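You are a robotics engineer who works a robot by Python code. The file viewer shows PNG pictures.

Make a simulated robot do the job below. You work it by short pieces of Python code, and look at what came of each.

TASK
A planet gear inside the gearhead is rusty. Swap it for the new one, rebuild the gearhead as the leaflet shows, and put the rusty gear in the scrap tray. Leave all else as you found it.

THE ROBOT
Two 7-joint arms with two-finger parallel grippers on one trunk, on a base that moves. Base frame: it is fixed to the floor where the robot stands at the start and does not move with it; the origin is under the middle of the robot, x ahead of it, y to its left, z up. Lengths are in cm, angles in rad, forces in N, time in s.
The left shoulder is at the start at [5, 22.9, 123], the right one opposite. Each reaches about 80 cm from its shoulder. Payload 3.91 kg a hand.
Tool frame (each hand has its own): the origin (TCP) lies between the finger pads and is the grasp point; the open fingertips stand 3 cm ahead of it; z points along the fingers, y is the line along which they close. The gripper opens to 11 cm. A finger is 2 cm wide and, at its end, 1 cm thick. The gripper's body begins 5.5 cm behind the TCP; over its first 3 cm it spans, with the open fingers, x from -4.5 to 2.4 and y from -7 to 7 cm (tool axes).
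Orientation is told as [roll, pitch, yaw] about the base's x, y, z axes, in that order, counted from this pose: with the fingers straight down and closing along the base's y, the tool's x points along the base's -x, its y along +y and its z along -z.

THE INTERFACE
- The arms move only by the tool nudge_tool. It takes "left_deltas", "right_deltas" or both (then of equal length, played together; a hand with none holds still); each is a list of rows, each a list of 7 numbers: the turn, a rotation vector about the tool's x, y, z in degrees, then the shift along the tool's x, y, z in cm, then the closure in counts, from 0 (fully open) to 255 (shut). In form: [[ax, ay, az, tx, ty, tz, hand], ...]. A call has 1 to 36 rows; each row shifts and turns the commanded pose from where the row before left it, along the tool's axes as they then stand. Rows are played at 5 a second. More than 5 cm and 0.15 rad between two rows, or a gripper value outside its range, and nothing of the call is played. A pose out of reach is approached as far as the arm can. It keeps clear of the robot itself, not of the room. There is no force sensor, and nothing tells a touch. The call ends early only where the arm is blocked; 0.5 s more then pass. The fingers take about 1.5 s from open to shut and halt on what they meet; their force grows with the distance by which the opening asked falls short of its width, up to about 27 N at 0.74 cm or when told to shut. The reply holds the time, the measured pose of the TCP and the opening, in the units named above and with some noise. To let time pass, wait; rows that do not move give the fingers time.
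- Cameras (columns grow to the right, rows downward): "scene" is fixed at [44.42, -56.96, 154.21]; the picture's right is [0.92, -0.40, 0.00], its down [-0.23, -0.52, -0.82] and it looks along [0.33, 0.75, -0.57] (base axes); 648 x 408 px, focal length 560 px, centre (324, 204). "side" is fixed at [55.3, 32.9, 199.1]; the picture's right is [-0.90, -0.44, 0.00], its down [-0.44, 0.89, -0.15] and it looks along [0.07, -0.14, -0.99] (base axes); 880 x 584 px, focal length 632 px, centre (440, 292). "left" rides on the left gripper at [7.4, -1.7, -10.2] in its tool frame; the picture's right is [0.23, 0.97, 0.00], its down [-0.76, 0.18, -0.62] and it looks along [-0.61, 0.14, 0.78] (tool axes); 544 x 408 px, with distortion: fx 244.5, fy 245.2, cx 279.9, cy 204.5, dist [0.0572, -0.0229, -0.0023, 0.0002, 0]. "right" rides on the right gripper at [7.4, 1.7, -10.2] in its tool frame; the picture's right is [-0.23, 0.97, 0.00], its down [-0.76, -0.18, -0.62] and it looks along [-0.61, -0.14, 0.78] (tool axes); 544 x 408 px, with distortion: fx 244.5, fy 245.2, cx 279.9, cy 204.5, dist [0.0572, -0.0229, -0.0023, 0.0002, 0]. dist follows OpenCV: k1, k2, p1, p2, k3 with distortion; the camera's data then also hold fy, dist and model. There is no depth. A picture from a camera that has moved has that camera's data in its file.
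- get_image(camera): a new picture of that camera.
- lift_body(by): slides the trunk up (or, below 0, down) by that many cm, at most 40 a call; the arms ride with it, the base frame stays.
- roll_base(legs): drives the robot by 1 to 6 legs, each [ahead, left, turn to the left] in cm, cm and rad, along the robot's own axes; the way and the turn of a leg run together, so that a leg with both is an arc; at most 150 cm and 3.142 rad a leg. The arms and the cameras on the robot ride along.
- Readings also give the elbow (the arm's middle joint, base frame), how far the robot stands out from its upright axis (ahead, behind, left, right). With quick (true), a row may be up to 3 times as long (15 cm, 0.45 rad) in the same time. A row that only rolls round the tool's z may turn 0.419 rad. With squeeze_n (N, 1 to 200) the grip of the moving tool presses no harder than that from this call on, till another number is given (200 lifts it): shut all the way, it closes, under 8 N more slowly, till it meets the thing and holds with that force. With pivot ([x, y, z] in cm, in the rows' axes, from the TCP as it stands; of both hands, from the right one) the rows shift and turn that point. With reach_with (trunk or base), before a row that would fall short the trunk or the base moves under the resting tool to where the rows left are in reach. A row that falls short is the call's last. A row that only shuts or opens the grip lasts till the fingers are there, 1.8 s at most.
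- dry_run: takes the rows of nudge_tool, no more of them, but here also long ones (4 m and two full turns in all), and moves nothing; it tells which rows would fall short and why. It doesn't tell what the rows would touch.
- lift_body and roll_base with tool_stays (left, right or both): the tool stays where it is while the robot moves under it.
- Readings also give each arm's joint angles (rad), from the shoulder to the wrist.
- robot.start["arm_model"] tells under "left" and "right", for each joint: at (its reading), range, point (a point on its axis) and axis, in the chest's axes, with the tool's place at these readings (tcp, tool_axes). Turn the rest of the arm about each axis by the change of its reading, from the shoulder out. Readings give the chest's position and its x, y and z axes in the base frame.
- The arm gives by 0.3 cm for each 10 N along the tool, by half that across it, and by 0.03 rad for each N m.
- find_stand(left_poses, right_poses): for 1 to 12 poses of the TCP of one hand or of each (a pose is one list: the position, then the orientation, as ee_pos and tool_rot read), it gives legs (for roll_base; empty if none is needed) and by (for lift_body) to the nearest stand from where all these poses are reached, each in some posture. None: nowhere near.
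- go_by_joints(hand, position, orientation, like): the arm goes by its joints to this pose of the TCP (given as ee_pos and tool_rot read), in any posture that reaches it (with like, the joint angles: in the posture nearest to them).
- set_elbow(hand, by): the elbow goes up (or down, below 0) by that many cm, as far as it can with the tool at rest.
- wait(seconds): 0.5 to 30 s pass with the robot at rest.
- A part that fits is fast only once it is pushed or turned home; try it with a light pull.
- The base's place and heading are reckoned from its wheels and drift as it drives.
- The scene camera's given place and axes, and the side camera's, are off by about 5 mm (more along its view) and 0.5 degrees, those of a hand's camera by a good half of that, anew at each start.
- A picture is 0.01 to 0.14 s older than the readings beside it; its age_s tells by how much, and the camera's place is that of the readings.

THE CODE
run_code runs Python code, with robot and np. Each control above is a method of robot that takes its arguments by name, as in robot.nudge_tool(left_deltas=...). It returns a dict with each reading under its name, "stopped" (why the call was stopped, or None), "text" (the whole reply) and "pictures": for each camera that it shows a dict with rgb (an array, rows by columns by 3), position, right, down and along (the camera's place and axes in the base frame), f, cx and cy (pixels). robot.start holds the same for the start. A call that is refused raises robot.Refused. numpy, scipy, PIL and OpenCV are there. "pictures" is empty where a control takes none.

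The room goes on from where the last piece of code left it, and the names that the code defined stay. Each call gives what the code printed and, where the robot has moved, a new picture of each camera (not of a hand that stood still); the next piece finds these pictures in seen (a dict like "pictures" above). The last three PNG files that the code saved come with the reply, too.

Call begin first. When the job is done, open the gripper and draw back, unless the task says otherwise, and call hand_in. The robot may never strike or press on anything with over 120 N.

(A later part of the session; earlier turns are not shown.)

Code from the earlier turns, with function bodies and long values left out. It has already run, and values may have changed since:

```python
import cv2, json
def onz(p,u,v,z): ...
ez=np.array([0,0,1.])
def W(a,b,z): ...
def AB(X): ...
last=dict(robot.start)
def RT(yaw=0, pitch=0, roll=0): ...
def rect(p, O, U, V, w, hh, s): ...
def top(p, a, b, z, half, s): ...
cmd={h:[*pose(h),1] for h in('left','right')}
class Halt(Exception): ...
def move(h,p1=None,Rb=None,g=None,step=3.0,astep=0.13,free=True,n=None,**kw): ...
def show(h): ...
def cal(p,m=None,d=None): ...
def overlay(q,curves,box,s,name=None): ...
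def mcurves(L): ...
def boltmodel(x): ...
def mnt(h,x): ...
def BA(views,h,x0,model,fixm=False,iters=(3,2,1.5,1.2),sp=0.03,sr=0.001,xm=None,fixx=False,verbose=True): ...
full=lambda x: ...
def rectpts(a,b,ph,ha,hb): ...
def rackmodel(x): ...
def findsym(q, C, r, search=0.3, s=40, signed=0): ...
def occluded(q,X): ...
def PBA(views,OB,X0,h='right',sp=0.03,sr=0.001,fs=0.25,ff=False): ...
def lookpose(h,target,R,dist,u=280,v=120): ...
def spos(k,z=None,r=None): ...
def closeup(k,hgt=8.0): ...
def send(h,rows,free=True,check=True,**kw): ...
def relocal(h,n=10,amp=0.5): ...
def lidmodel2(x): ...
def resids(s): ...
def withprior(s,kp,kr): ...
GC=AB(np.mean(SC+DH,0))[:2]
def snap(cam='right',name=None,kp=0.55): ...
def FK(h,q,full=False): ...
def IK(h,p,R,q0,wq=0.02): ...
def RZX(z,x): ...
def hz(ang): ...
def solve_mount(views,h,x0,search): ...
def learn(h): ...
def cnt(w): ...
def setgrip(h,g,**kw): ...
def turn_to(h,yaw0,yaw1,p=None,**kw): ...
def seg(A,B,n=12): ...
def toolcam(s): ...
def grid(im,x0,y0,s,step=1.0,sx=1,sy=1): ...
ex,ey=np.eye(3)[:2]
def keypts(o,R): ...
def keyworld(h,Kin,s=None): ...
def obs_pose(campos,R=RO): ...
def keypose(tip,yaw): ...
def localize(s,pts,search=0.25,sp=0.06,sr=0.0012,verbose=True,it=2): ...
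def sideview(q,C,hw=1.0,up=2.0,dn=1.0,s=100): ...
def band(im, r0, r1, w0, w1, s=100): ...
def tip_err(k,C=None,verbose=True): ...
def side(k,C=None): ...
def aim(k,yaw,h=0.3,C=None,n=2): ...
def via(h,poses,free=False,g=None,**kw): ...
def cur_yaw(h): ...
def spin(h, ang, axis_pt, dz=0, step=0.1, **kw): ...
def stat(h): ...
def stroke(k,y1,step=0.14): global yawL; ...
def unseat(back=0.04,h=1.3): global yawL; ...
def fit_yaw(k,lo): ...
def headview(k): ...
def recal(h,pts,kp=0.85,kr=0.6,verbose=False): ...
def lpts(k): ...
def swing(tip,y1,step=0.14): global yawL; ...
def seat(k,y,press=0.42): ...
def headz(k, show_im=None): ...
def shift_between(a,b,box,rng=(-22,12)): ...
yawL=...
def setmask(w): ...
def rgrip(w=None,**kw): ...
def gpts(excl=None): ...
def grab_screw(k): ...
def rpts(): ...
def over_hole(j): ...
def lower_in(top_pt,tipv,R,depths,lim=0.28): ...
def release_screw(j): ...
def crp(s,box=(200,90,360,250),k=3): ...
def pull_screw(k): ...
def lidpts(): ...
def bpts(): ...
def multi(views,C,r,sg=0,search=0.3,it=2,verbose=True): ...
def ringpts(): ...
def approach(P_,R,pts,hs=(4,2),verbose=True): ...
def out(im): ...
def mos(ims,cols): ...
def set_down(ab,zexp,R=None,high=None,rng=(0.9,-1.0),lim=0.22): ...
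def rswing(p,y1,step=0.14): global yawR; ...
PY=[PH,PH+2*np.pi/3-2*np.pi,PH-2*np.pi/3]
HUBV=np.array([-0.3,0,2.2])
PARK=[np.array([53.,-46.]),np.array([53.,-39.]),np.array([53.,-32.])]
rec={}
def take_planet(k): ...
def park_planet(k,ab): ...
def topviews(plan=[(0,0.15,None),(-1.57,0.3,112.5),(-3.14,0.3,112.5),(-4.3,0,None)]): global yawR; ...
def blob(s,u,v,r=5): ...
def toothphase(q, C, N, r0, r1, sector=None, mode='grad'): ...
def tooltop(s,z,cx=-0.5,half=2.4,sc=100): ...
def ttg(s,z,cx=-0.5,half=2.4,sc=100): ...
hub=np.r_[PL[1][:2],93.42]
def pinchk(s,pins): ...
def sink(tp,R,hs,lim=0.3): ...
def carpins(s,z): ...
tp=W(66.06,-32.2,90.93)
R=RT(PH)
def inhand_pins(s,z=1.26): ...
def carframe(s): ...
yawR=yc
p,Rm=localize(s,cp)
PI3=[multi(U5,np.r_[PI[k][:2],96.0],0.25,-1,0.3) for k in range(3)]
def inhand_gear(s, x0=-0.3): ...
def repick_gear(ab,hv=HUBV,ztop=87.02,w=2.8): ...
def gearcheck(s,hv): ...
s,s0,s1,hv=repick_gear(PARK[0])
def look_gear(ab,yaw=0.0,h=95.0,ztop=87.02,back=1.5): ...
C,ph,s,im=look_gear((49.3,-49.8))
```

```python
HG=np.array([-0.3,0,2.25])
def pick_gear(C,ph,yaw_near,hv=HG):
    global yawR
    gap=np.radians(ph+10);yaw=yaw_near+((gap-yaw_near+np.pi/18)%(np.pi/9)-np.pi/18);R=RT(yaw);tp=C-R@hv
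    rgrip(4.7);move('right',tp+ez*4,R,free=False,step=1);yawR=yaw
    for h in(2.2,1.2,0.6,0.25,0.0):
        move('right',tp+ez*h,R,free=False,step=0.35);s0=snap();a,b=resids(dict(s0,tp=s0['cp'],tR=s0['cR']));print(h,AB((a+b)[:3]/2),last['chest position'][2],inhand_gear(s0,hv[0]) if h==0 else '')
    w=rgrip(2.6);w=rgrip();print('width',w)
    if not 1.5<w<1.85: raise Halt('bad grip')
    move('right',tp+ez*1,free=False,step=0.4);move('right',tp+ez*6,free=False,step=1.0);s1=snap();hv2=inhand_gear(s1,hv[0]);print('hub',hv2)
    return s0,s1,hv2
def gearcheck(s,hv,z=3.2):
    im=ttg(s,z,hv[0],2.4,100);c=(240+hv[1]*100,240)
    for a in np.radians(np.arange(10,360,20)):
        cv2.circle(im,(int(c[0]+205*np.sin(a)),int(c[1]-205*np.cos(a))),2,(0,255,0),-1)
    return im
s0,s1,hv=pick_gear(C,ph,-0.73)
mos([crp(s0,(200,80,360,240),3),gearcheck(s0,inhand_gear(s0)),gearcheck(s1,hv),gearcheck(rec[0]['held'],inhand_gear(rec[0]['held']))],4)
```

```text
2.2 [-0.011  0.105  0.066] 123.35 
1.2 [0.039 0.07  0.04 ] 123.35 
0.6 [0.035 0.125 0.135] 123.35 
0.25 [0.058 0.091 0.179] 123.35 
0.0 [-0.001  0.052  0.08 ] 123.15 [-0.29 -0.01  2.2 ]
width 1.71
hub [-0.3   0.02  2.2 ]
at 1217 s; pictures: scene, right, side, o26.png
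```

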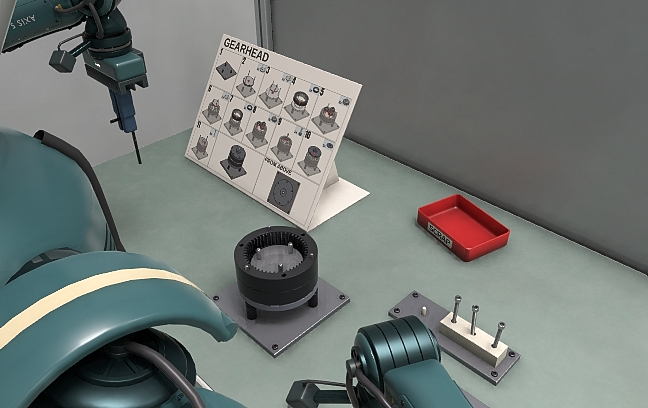

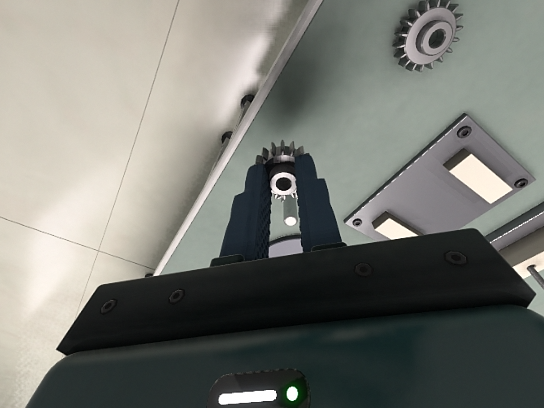

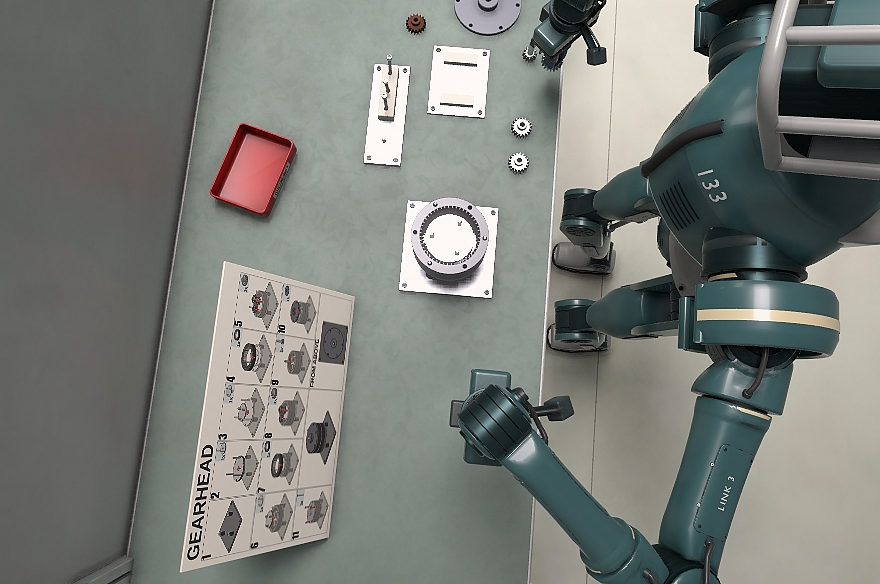

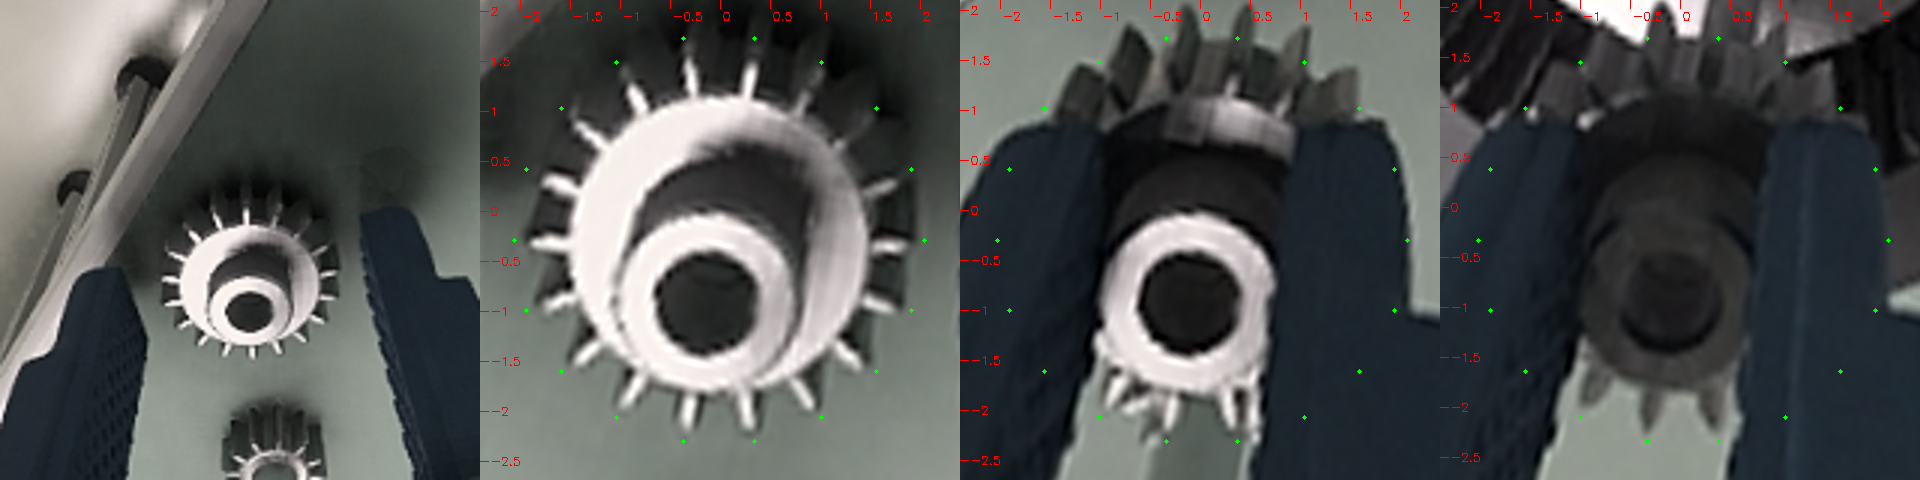

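```python
import inspect
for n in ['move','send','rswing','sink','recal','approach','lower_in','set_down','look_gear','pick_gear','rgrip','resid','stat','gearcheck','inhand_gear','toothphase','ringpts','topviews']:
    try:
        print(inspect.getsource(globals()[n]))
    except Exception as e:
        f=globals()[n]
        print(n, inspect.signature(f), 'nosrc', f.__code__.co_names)
print(PY,PI3,HUBV,HG,yawR,yawL)
```

```text
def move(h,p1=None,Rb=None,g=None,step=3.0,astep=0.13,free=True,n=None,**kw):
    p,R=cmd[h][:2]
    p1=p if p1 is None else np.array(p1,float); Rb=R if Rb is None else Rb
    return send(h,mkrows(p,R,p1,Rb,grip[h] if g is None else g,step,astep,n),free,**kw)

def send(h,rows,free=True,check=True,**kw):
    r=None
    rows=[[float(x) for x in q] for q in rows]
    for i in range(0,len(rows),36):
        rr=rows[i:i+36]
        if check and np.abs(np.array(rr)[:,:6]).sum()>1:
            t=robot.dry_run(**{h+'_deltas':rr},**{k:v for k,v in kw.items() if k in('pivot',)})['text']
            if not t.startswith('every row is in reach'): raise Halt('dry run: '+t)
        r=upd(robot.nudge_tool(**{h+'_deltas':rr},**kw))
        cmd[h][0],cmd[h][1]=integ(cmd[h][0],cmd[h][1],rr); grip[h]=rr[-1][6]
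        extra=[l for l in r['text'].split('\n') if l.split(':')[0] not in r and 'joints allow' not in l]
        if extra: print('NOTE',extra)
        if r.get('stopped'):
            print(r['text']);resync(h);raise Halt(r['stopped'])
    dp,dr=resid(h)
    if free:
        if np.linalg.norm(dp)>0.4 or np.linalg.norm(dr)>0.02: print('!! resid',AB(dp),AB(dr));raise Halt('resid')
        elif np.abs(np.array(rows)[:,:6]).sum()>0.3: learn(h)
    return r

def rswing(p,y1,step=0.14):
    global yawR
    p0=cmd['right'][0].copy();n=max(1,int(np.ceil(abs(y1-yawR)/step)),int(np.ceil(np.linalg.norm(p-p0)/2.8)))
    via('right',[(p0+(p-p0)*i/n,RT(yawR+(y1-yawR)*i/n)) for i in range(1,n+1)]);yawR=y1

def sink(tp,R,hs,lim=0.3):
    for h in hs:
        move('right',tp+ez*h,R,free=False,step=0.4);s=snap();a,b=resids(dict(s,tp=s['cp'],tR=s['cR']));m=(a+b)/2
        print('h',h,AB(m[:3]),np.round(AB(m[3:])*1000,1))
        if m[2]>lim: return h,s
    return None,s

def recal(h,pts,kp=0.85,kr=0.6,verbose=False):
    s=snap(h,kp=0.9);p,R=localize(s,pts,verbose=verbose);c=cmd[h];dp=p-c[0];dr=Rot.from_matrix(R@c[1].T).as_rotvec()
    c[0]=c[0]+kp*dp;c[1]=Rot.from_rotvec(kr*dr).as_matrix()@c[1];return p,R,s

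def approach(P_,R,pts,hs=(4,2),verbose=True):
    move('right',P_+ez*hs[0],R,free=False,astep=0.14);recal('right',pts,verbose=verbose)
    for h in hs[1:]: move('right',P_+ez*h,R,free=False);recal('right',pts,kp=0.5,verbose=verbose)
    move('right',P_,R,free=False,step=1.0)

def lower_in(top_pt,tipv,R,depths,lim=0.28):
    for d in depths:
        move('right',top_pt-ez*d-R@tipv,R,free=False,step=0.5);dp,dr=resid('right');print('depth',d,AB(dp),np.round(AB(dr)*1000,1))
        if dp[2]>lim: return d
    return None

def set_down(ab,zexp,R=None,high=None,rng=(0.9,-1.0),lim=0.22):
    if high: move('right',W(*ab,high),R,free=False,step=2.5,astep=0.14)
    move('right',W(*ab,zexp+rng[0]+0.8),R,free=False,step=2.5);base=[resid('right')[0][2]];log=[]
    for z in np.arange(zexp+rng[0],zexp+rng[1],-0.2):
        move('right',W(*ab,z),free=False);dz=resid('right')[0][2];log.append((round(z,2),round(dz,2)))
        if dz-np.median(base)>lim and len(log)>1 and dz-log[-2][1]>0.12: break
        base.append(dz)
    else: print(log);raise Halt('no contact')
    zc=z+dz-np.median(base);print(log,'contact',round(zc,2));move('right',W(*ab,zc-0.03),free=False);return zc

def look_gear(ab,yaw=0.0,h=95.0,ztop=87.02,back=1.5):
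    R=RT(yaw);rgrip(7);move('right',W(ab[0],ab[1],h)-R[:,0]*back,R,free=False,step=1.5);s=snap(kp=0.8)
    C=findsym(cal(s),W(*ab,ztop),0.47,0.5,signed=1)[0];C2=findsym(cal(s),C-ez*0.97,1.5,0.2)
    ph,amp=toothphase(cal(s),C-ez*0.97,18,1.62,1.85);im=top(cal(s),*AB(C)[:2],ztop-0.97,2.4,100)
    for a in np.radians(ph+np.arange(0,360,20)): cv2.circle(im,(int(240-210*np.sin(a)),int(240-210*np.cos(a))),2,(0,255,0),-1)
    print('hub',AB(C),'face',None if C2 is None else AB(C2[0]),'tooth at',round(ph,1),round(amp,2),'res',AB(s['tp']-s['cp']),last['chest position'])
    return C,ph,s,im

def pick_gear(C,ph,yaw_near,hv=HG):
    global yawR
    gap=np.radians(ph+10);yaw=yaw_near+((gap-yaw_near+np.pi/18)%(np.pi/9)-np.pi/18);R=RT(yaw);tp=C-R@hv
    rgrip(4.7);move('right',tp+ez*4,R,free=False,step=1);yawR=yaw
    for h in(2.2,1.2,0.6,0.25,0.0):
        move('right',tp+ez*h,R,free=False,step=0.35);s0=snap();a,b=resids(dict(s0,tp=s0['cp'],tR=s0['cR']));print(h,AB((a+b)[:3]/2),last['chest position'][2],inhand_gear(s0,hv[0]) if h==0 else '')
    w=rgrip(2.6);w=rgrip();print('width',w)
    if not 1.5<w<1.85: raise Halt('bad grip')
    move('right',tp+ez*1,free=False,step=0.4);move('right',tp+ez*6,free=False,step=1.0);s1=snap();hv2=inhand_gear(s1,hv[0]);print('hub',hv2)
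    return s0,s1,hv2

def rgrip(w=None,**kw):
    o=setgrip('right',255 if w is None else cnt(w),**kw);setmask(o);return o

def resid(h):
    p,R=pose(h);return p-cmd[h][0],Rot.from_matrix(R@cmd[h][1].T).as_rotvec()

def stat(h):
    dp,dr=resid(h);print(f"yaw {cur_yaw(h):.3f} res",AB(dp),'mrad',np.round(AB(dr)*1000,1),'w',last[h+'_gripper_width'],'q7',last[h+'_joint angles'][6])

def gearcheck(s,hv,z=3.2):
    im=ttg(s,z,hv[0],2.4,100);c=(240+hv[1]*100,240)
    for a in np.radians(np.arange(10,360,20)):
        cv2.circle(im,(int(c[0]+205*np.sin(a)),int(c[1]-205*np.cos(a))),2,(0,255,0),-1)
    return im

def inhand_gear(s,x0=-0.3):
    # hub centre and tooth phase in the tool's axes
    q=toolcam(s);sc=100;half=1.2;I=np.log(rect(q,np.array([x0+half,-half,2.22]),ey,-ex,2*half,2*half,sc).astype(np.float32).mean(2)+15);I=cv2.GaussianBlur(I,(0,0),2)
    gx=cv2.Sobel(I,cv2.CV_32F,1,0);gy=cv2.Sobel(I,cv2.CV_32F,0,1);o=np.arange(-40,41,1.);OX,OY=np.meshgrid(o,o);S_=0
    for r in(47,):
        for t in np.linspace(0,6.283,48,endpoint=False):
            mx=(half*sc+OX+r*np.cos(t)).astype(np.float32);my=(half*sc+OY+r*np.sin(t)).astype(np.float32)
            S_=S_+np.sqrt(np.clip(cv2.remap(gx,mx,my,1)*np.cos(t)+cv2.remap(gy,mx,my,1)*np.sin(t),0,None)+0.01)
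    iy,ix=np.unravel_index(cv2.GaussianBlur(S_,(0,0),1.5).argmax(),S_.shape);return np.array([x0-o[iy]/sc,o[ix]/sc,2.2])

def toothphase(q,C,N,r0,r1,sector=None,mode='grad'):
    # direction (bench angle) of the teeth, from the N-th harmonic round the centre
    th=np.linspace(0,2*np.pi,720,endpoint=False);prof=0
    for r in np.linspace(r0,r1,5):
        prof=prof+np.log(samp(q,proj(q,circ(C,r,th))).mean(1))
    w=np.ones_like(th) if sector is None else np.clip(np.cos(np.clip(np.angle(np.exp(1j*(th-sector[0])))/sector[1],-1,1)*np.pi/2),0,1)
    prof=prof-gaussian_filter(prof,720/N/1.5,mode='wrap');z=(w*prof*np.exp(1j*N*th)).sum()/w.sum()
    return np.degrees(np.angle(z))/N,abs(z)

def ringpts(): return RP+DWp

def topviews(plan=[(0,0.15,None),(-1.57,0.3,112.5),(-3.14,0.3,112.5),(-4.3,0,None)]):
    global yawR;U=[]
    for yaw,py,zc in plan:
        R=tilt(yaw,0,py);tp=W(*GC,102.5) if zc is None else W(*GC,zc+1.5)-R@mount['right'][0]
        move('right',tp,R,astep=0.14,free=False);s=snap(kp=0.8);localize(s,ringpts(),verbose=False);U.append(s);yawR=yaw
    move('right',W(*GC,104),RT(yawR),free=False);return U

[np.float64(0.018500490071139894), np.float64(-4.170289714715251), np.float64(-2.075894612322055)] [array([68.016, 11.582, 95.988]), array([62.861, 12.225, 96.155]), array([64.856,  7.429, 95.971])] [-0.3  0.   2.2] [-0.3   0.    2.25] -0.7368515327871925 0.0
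at 1217 s; pictures: none, as the robot has not moved
```

```python
print(AB(cmd['right'][0]),[AB(p) for p in PI3])
p=AB(cmd['right'][0]);move('right',W(p[0],p[1],104),free=False)
R=RT(PY[0]);s=snap();hv=inhand_gear(s,-0.3);print('hv',hv)
hub=PI3[0].copy();hub[2]=96.15;tp=hub-R@hv
rswing(tp+ez*9,PY[0])
recal('right',ringpts(),verbose=True)
move('right',tp+ez*4.5,R,free=False,step=1.5)
p_,R_,s=recal('right',ringpts(),verbose=True);stat('right')
out(mos([gearcheck(s,hv),top(cal(s),*GC,96.0,6,40)],2))
```

```text
[ 49.109 -49.642  95.27 ] [array([ 67.531, -14.135,  95.988]), array([ 62.97 , -11.649,  96.155]), array([ 63.07 , -16.842,  95.971])]
Traceback (most recent call last):
  File "code91", line 2, in <module>
    p=AB(cmd['right'][0]);move('right',W(p[0],p[1],104),free=False)
                          ~~~~^^^^^^^^^^^^^^^^^^^^^^^^^^^^^^^^^^^^^
  File "code15", line 31, in move
    return send(h,mkrows(p,R,p1,Rb,grip[h] if g is None else g,step,astep,n),free,**kw)
  File "code26", line 10, in send
    if not t.startswith('every row is in reach'): raise Halt('dry run: '+t)
                                                  ^^^^^^^^^^^^^^^^^^^^^^^^^
Halt: dry run: right hand would fall short: row 3 (row 3: joint 4 at its end (1 is at the shoulder); short by 2.0 cm and 0.0 rad; the last pose is in reach with the trunk moved by -5.0 cm; with reach_with the robot looks for a place from which the rows are in reach)
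at 1217 s; pictures: scene, side
```

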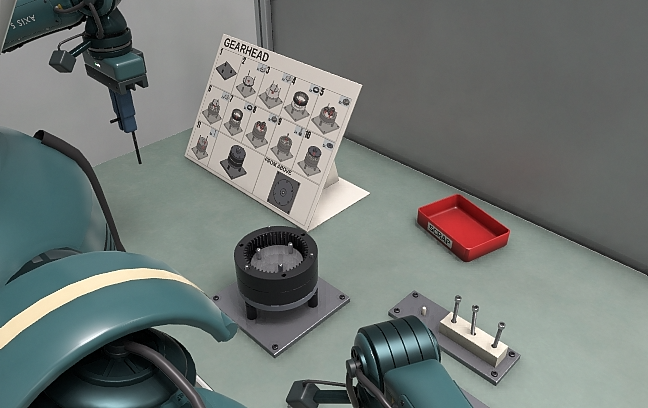

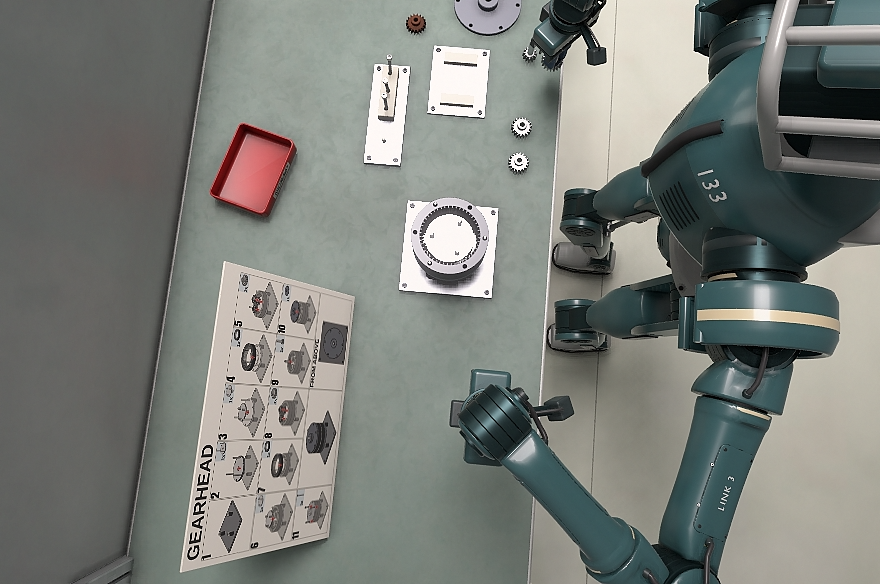

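```python
move('right',W(52,-47,98),free=False)
move('right',W(60,-38,104),free=False)
R=RT(PY[0]);s=snap();hv=inhand_gear(s,-0.3);print('hv',hv)
hub=PI3[0].copy();hub[2]=96.15;tp=hub-R@hv
rswing(tp+ez*9,PY[0])
recal('right',ringpts(),verbose=True)
move('right',tp+ez*4.5,R,free=False,step=1.5)
p_,R_,s=recal('right',ringpts(),verbose=True);stat('right')
out(mos([gearcheck(s,hv),top(cal(s),*GC,96.0,6,40)],2))
```

```text
hv [-0.3   0.02  2.2 ]
loc [0.006 0.029 0.01 ] [-0.043 -0.007  0.375] [0.1 0.1 0.3 0.4]
loc [ 0.019 -0.029 -0.018] [-0.23  -0.002  0.076] [0.1 0.1 0.6 0.2]
yaw 0.016 res [-0.051  0.059 -0.088] mrad [-1.1  0.4 -2.1] w 1.71 q7 -1.822
Traceback (most recent call last):
  File "code92", line 9, in <module>
    out(mos([gearcheck(s,hv),top(cal(s),*GC,96.0,6,40)],2))
    ~~~^^^^^^^^^^^^^^^^^^^^^^^^^^^^^^^^^^^^^^^^^^^^^^^^^^^^
  File "code67", line 4, in out
    nimg[0]+=1;Image.fromarray(np.array(im)).save(f'o{nimg[0]}.png')
               ~~~~~~~~~~~~~~~^^^^^^^^^^^^^^
TypeError: Cannot handle this data type: (1, 1), |O
at 1222 s; pictures: scene, right, side, o27.png
```

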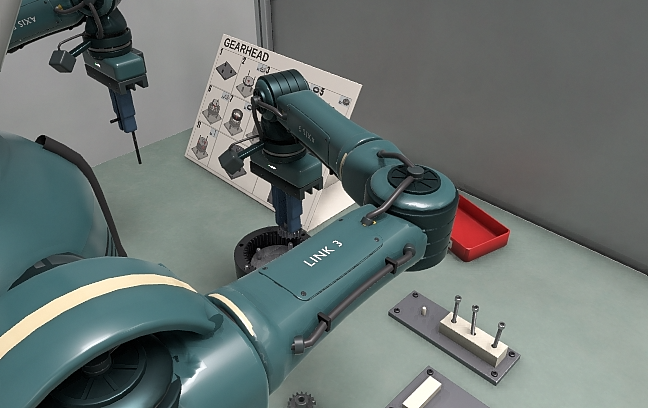

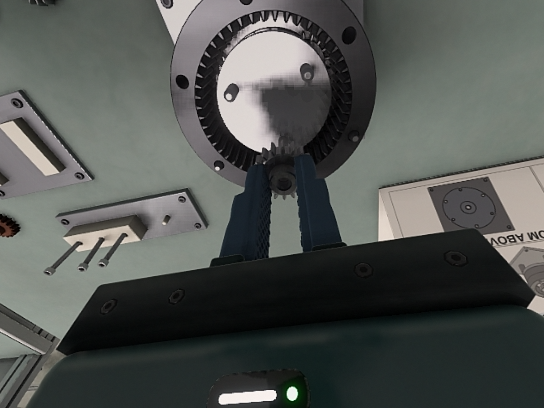

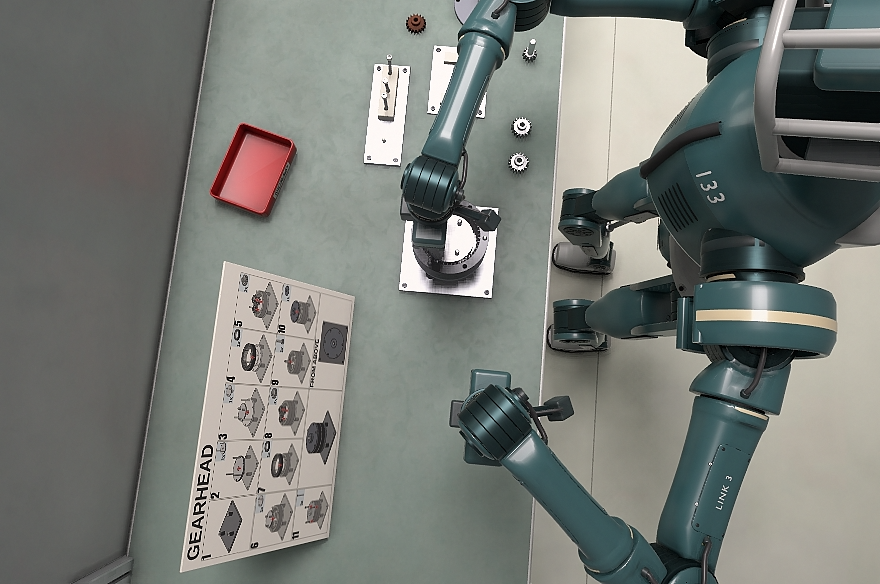

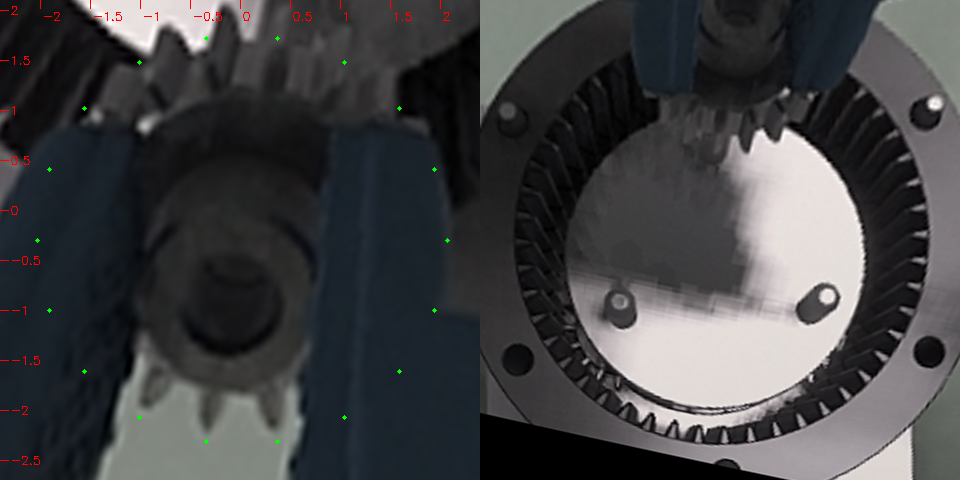

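```python
move('right',tp+ez*2.8,R,free=False,step=1.0);recal('right',ringpts(),kp=0.5,verbose=True)
h,s=sink(tp,R,[2.4,2.0,1.7,1.4,1.1,0.8,0.5,0.25,0.05])
print(h,inhand_gear(s,-0.3));mos([gearcheck(s,hv),top(cal(s),*GC,95.2,6,40)],2)
```

```text
loc [ 0.034 -0.051  0.003] [-0.325 -0.009 -0.108] [0.2 0.2 0.5 0.2]
h 2.4 [-0.05  -0.007  0.112] [-0.6  4.6  5.7]
h 2.0 [0.04  0.103 0.119] [-0.5  3.2  7.1]
h 1.7 [-0.025  0.023 -0.014] [-0.3  0.2  1.8]
h 1.4 [0.03  0.033 0.156] [0.4 1.2 1.7]
h 1.1 [0.014 0.025 0.046] [1.3 1.7 1.1]
h 0.8 [-0.035  0.036  0.058] [1.8 2.  0.9]
h 0.5 [-0.041  0.038 -0.011] [0.5 0.3 1.6]
h 0.25 [0.006 0.045 0.119] [0.4 1.3 0.9]
h 0.05 [0.001 0.008 0.099] [0.3 2.  1.1]
None [-0.31  0.06  2.2 ]
at 1228 s; pictures: scene, right, side, o29.png
```

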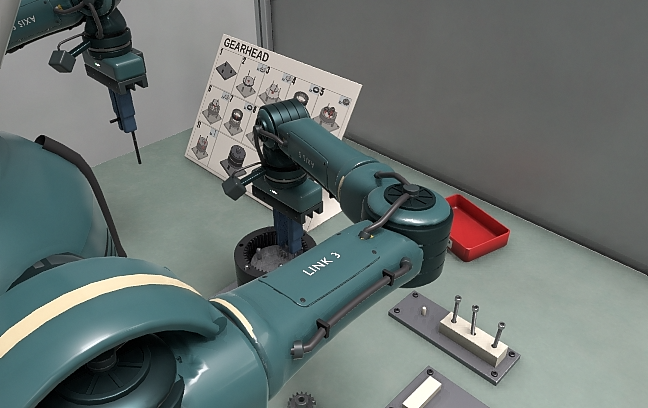

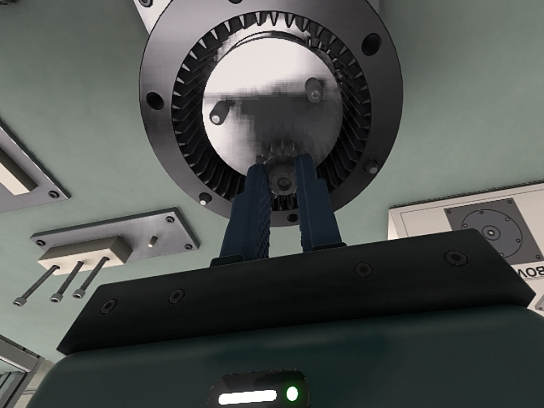

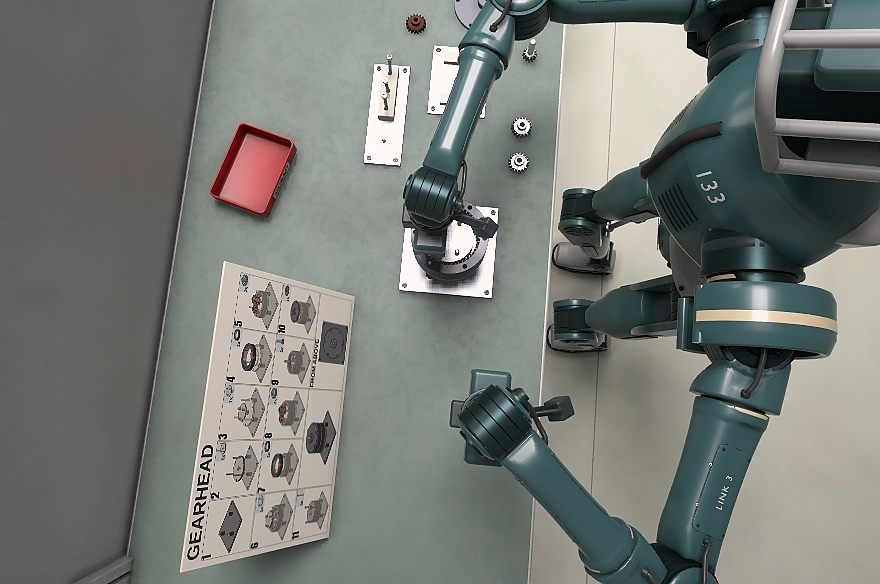

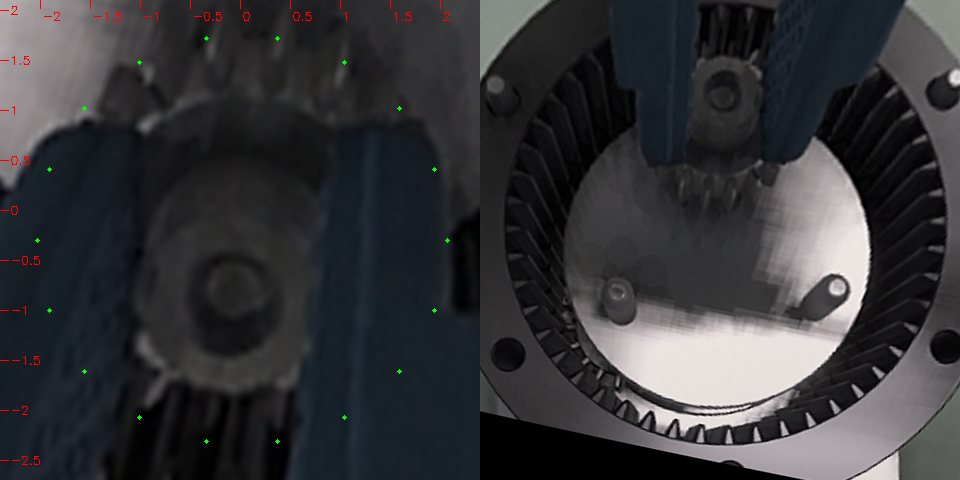

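```python
h,s=sink(tp,R,[-0.1,-0.25],lim=0.25)
move('right',tp,R,free=False,step=0.4)
rgrip(2.7);move('right',tp+ez*2,R,free=False,step=0.6);move('right',tp+ez*5.5,R,free=False,step=1.5);rgrip(7)
p_,R_,s=recal('right',ringpts(),verbose=True)
C=findsym(cal(s),hub,0.47,0.4,signed=1)[0];print(AB(C),toothphase(cal(s),C-ez*0.97,18,1.62,1.85))
out(top(cal(s),*GC,95.2,6,70))
```

```text
h -0.1 [0.001 0.008 0.248] [0.2 0.5 1.1]
h -0.25 [-0.006  0.01   0.395] [0.1 0.3 1. ]
loc [ 0.008 -0.008 -0.059] [-0.278 -0.084  0.809] [0.2 0.1 0.1 0.3 0.3]
[ 67.569 -14.129  96.15 ] (np.float64(-8.815791489993092), np.float64(0.43207682016538695))
at 1233 s; pictures: scene, right, side, o30.png
```

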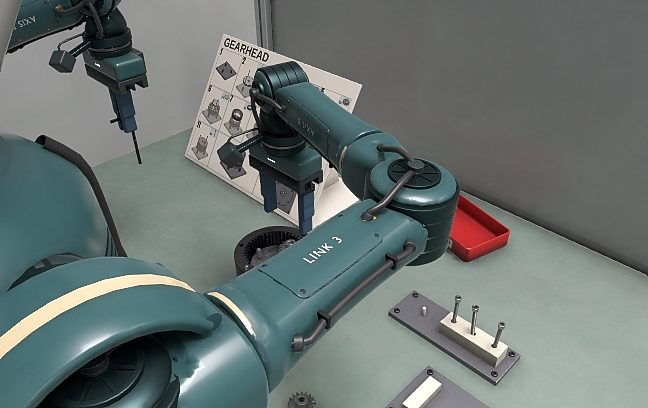

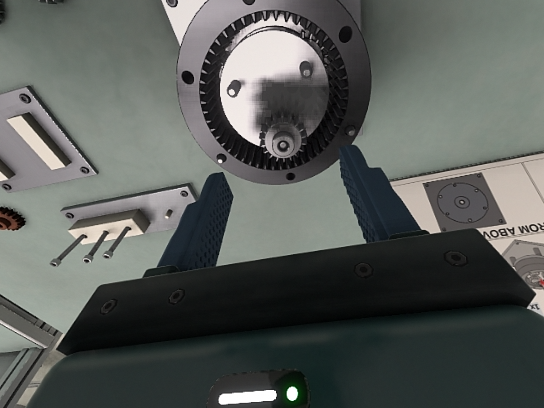

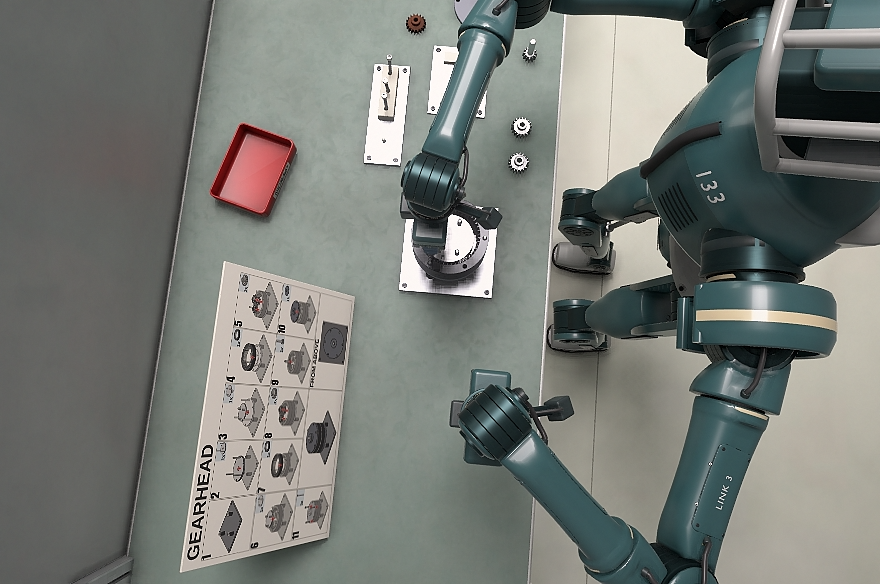

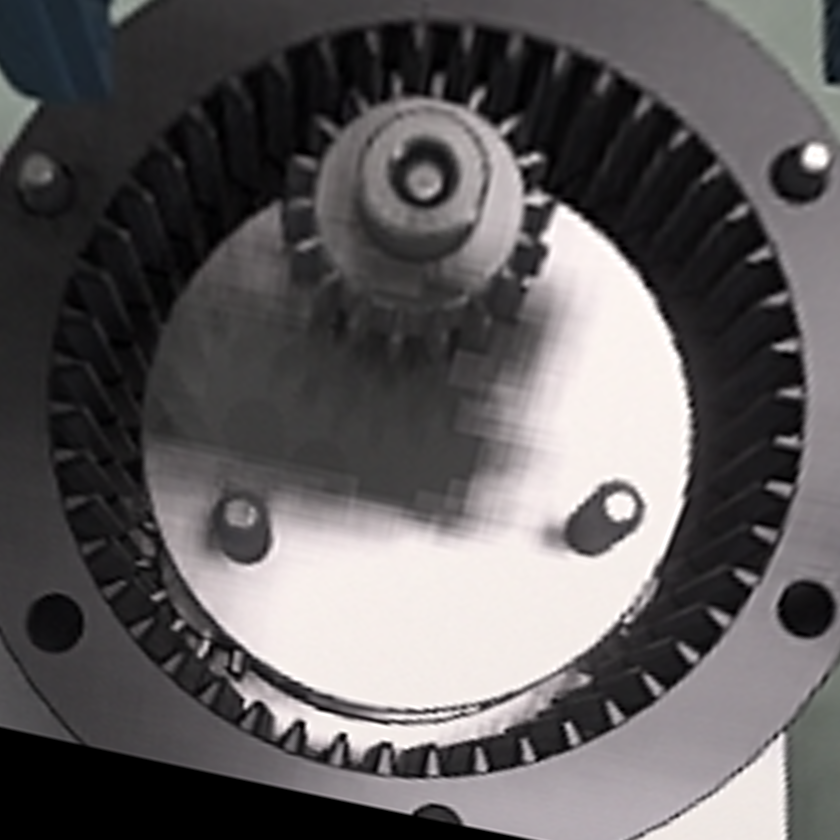

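```python
print(PARK)
move('right',W(*GC,104),free=False);rswing(W(57,-36,101),0.0)
C,ph,s,im=look_gear(PARK[1]);out(im)
```

```text
[array([ 53., -46.]), array([ 53., -39.]), array([ 53., -32.])]
hub [ 53.331 -39.075  87.02 ] face [ 53.388 -39.031  86.05 ] tooth at -9.8 0.1 res [-0.    -0.057  0.066] [28.54, -12.1, 122.55]
at 1238 s; pictures: scene, right, side, o31.png
```

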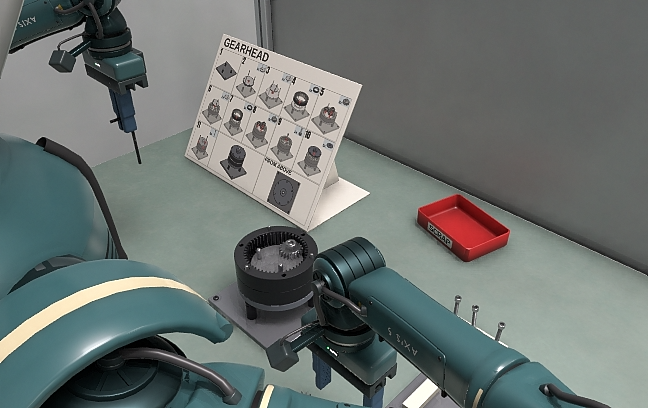

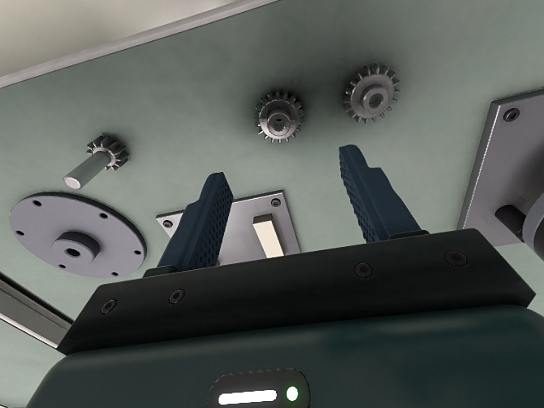

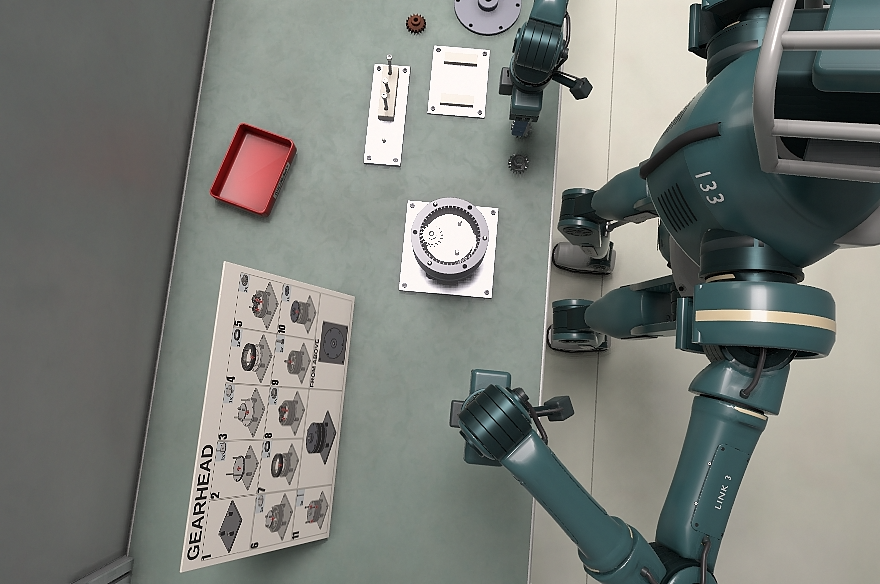

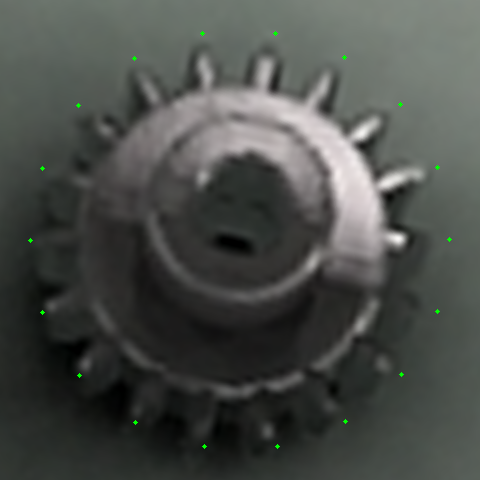

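```python
s0,s1,hv=pick_gear(C,ph,0.0)
mos([gearcheck(s0,hv),gearcheck(s1,hv)],2)
```

```text
2.2 [-0.003  0.066  0.15 ] 122.55 
1.2 [0.053 0.031 0.038] 122.55 
0.6 [ 0.05   0.013 -0.003] 122.55 
0.25 [-0.034 -0.007 -0.022] 122.55 
0.0 [ 0.032 -0.041  0.114] 122.55 [-0.25  0.15  2.2 ]
width 1.7
hub [-0.28  0.03  2.2 ]
at 1248 s; pictures: scene, right, side, o32.png
```

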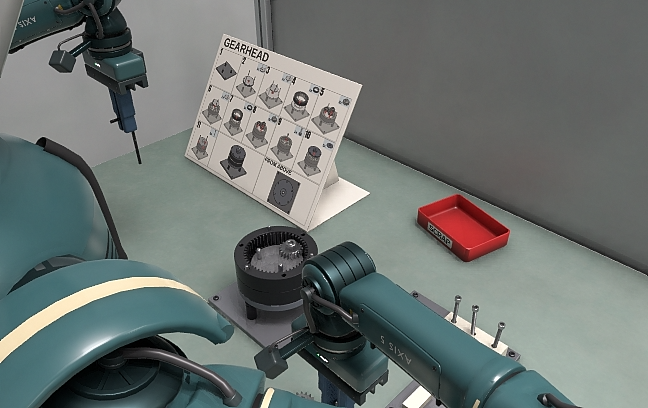

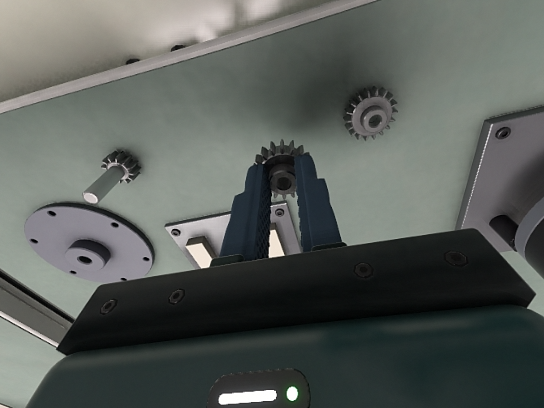

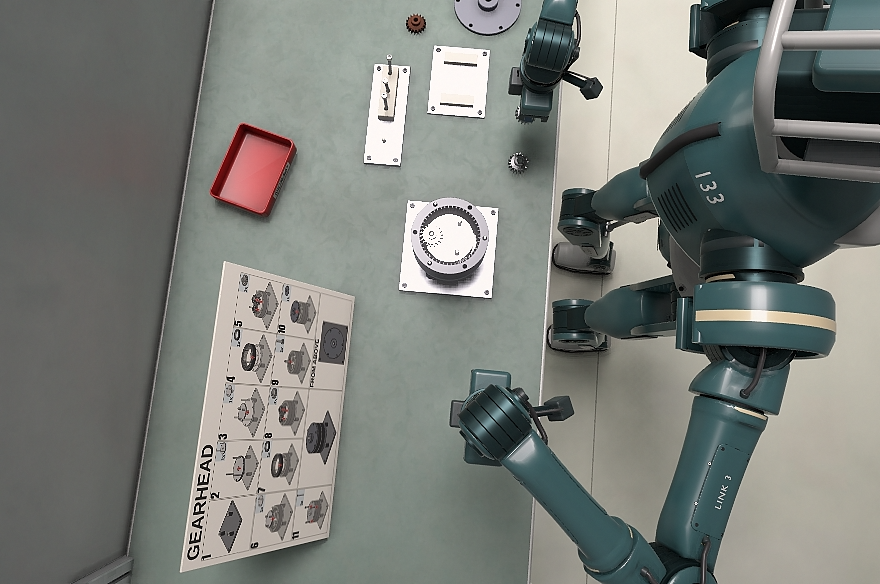

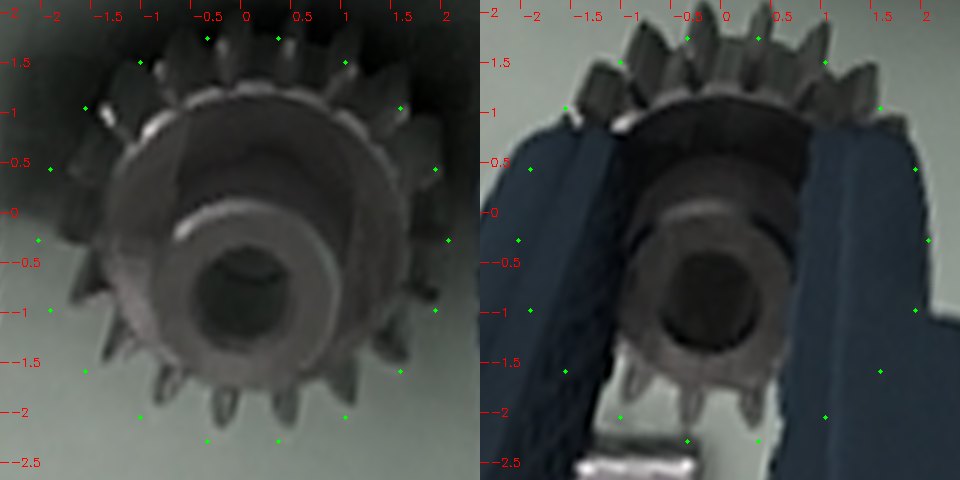

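```python
def place_planet(k,hv):
    R=RT(PY[k]);hub=PI3[k].copy();hub[2]=96.15;tp=hub-R@hv
    move('right',W(59,-35,104),free=False)
    rswing(tp+ez*9,PY[k])
    recal('right',ringpts(),verbose=True)
    move('right',tp+ez*4.5,R,free=False,step=1.5)
    p_,R_,s=recal('right',ringpts(),verbose=True);stat('right')
    move('right',tp+ez*2.8,R,free=False,step=1.0);recal('right',ringpts(),kp=0.5,verbose=True)
    h,s=sink(tp,R,[2.4,2.0,1.7,1.4,1.1,0.8,0.5,0.25,0.05])
    print(h,inhand_gear(s,-0.3));mos([gearcheck(s,hv),top(cal(s),*GC,95.2,6,40)],2)
    return tp,R,hub,h
tp,R,hub,h=place_planet(2,hv)
```

```text
loc [-0.01  -0.025 -0.017] [-0.226 -0.184 -0.753] [0.1 0.2 0.2 0.2]
loc [ 0.024 -0.031 -0.003] [-0.009 -0.163  0.312] [0.1 0.1 0.2 0.1]
yaw -2.075 res [-0.033  0.038 -0.045] mrad [ 0.6  1.1 -0.3] w 1.7 q7 0.403
loc [-0.005 -0.016 -0.006] [ 0.02  -0.069  0.446] [0.1 0.1 0.3 0.1]
h 2.4 [ 0.039 -0.078 -0.102] [-4.5 -4.4 -6.5]
h 2.0 [-0.04   0.031 -0.078] [-4.9 -2.7 -5.9]
h 1.7 [ 0.008  0.162 -0.064] [-4.5 -4.5 -8. ]
h 1.4 [ 0.037  0.141 -0.015] [-2.8 -5.4 -5.6]
h 1.1 [ 0.032 -0.003 -0.065] [-4.4 -5.5 -6.4]
h 0.8 [-0.058  0.078 -0.044] [-5.8 -6.  -6.1]
h 0.5 [-0.003  0.12  -0.012] [-4.3 -3.8 -6. ]
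h 0.25 [-0.037  0.198 -0.012] [-4.7 -4.3 -6.9]
h 0.05 [-0.124  0.091  0.175] [-4.1 -3.3 -5.5]
None [-0.28  0.06  2.2 ]
at 1259 s; pictures: scene, right, side, o33.png
```

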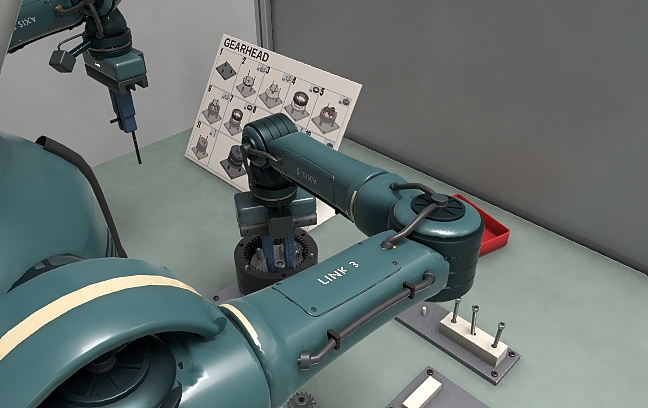

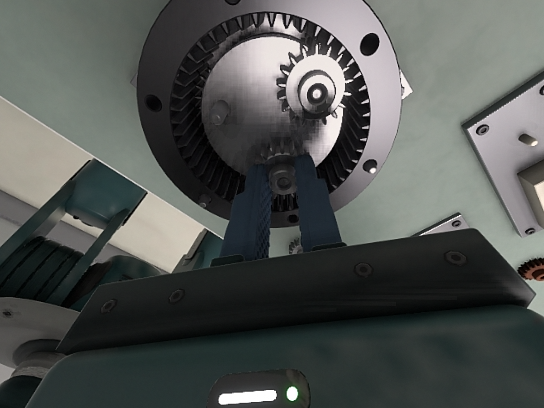

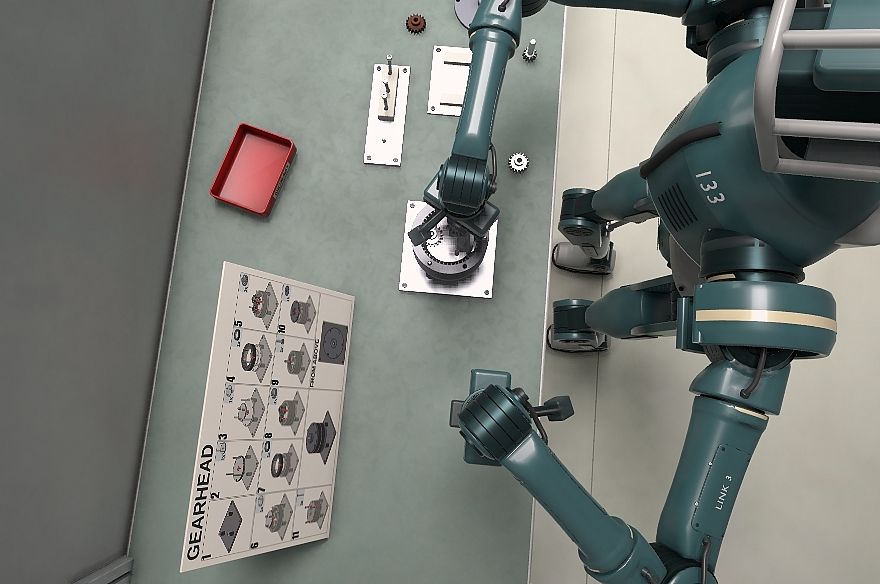

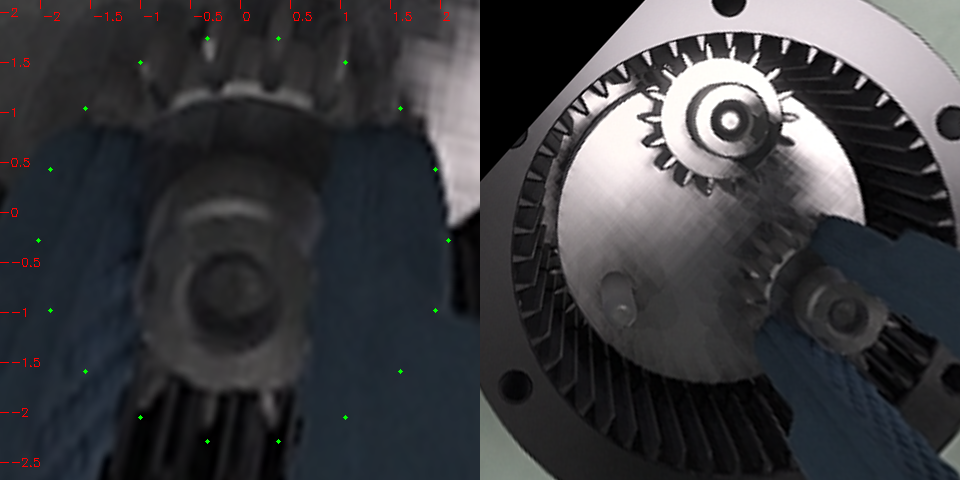

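```python
def release_planet(tp,R,hub):
    h,s=sink(tp,R,[-0.1,-0.25],lim=0.22)
    move('right',tp,R,free=False,step=0.4)
    rgrip(2.7);move('right',tp+ez*2,R,free=False,step=0.6);move('right',tp+ez*5.5,R,free=False,step=1.5);rgrip(7)
    p_,R_,s=recal('right',ringpts(),verbose=True)
    C=findsym(cal(s),hub,0.47,0.4,signed=1)[0];print(AB(C),toothphase(cal(s),C-ez*0.97,18,1.62,1.85))
    out(top(cal(s),*GC,95.2,6,70))
release_planet(tp,R,hub)
move('right',W(*GC,104),free=False);rswing(W(57,-31,103),0.0)
C,ph,s,im=look_gear(PARK[2]);out(im)
```

```text
h -0.1 [-0.131  0.093  0.319] [-3.9 -3.9 -6.1]
loc [-0.013 -0.021  0.026] [ 0.013 -0.073 -0.282] [0.1 0.1 0.1 0.1]
[ 63.02 -16.78  96.15] (np.float64(9.921933788076728), np.float64(0.5291803493857988))
hub [ 53.269 -31.988  87.02 ] face [ 53.325 -31.925  86.05 ] tooth at 8.3 0.12 res [ 0.021 -0.004 -0.127] [28.44, -12.17, 122.92]
at 1270 s; pictures: scene, right, side, o34.png, o35.png
```

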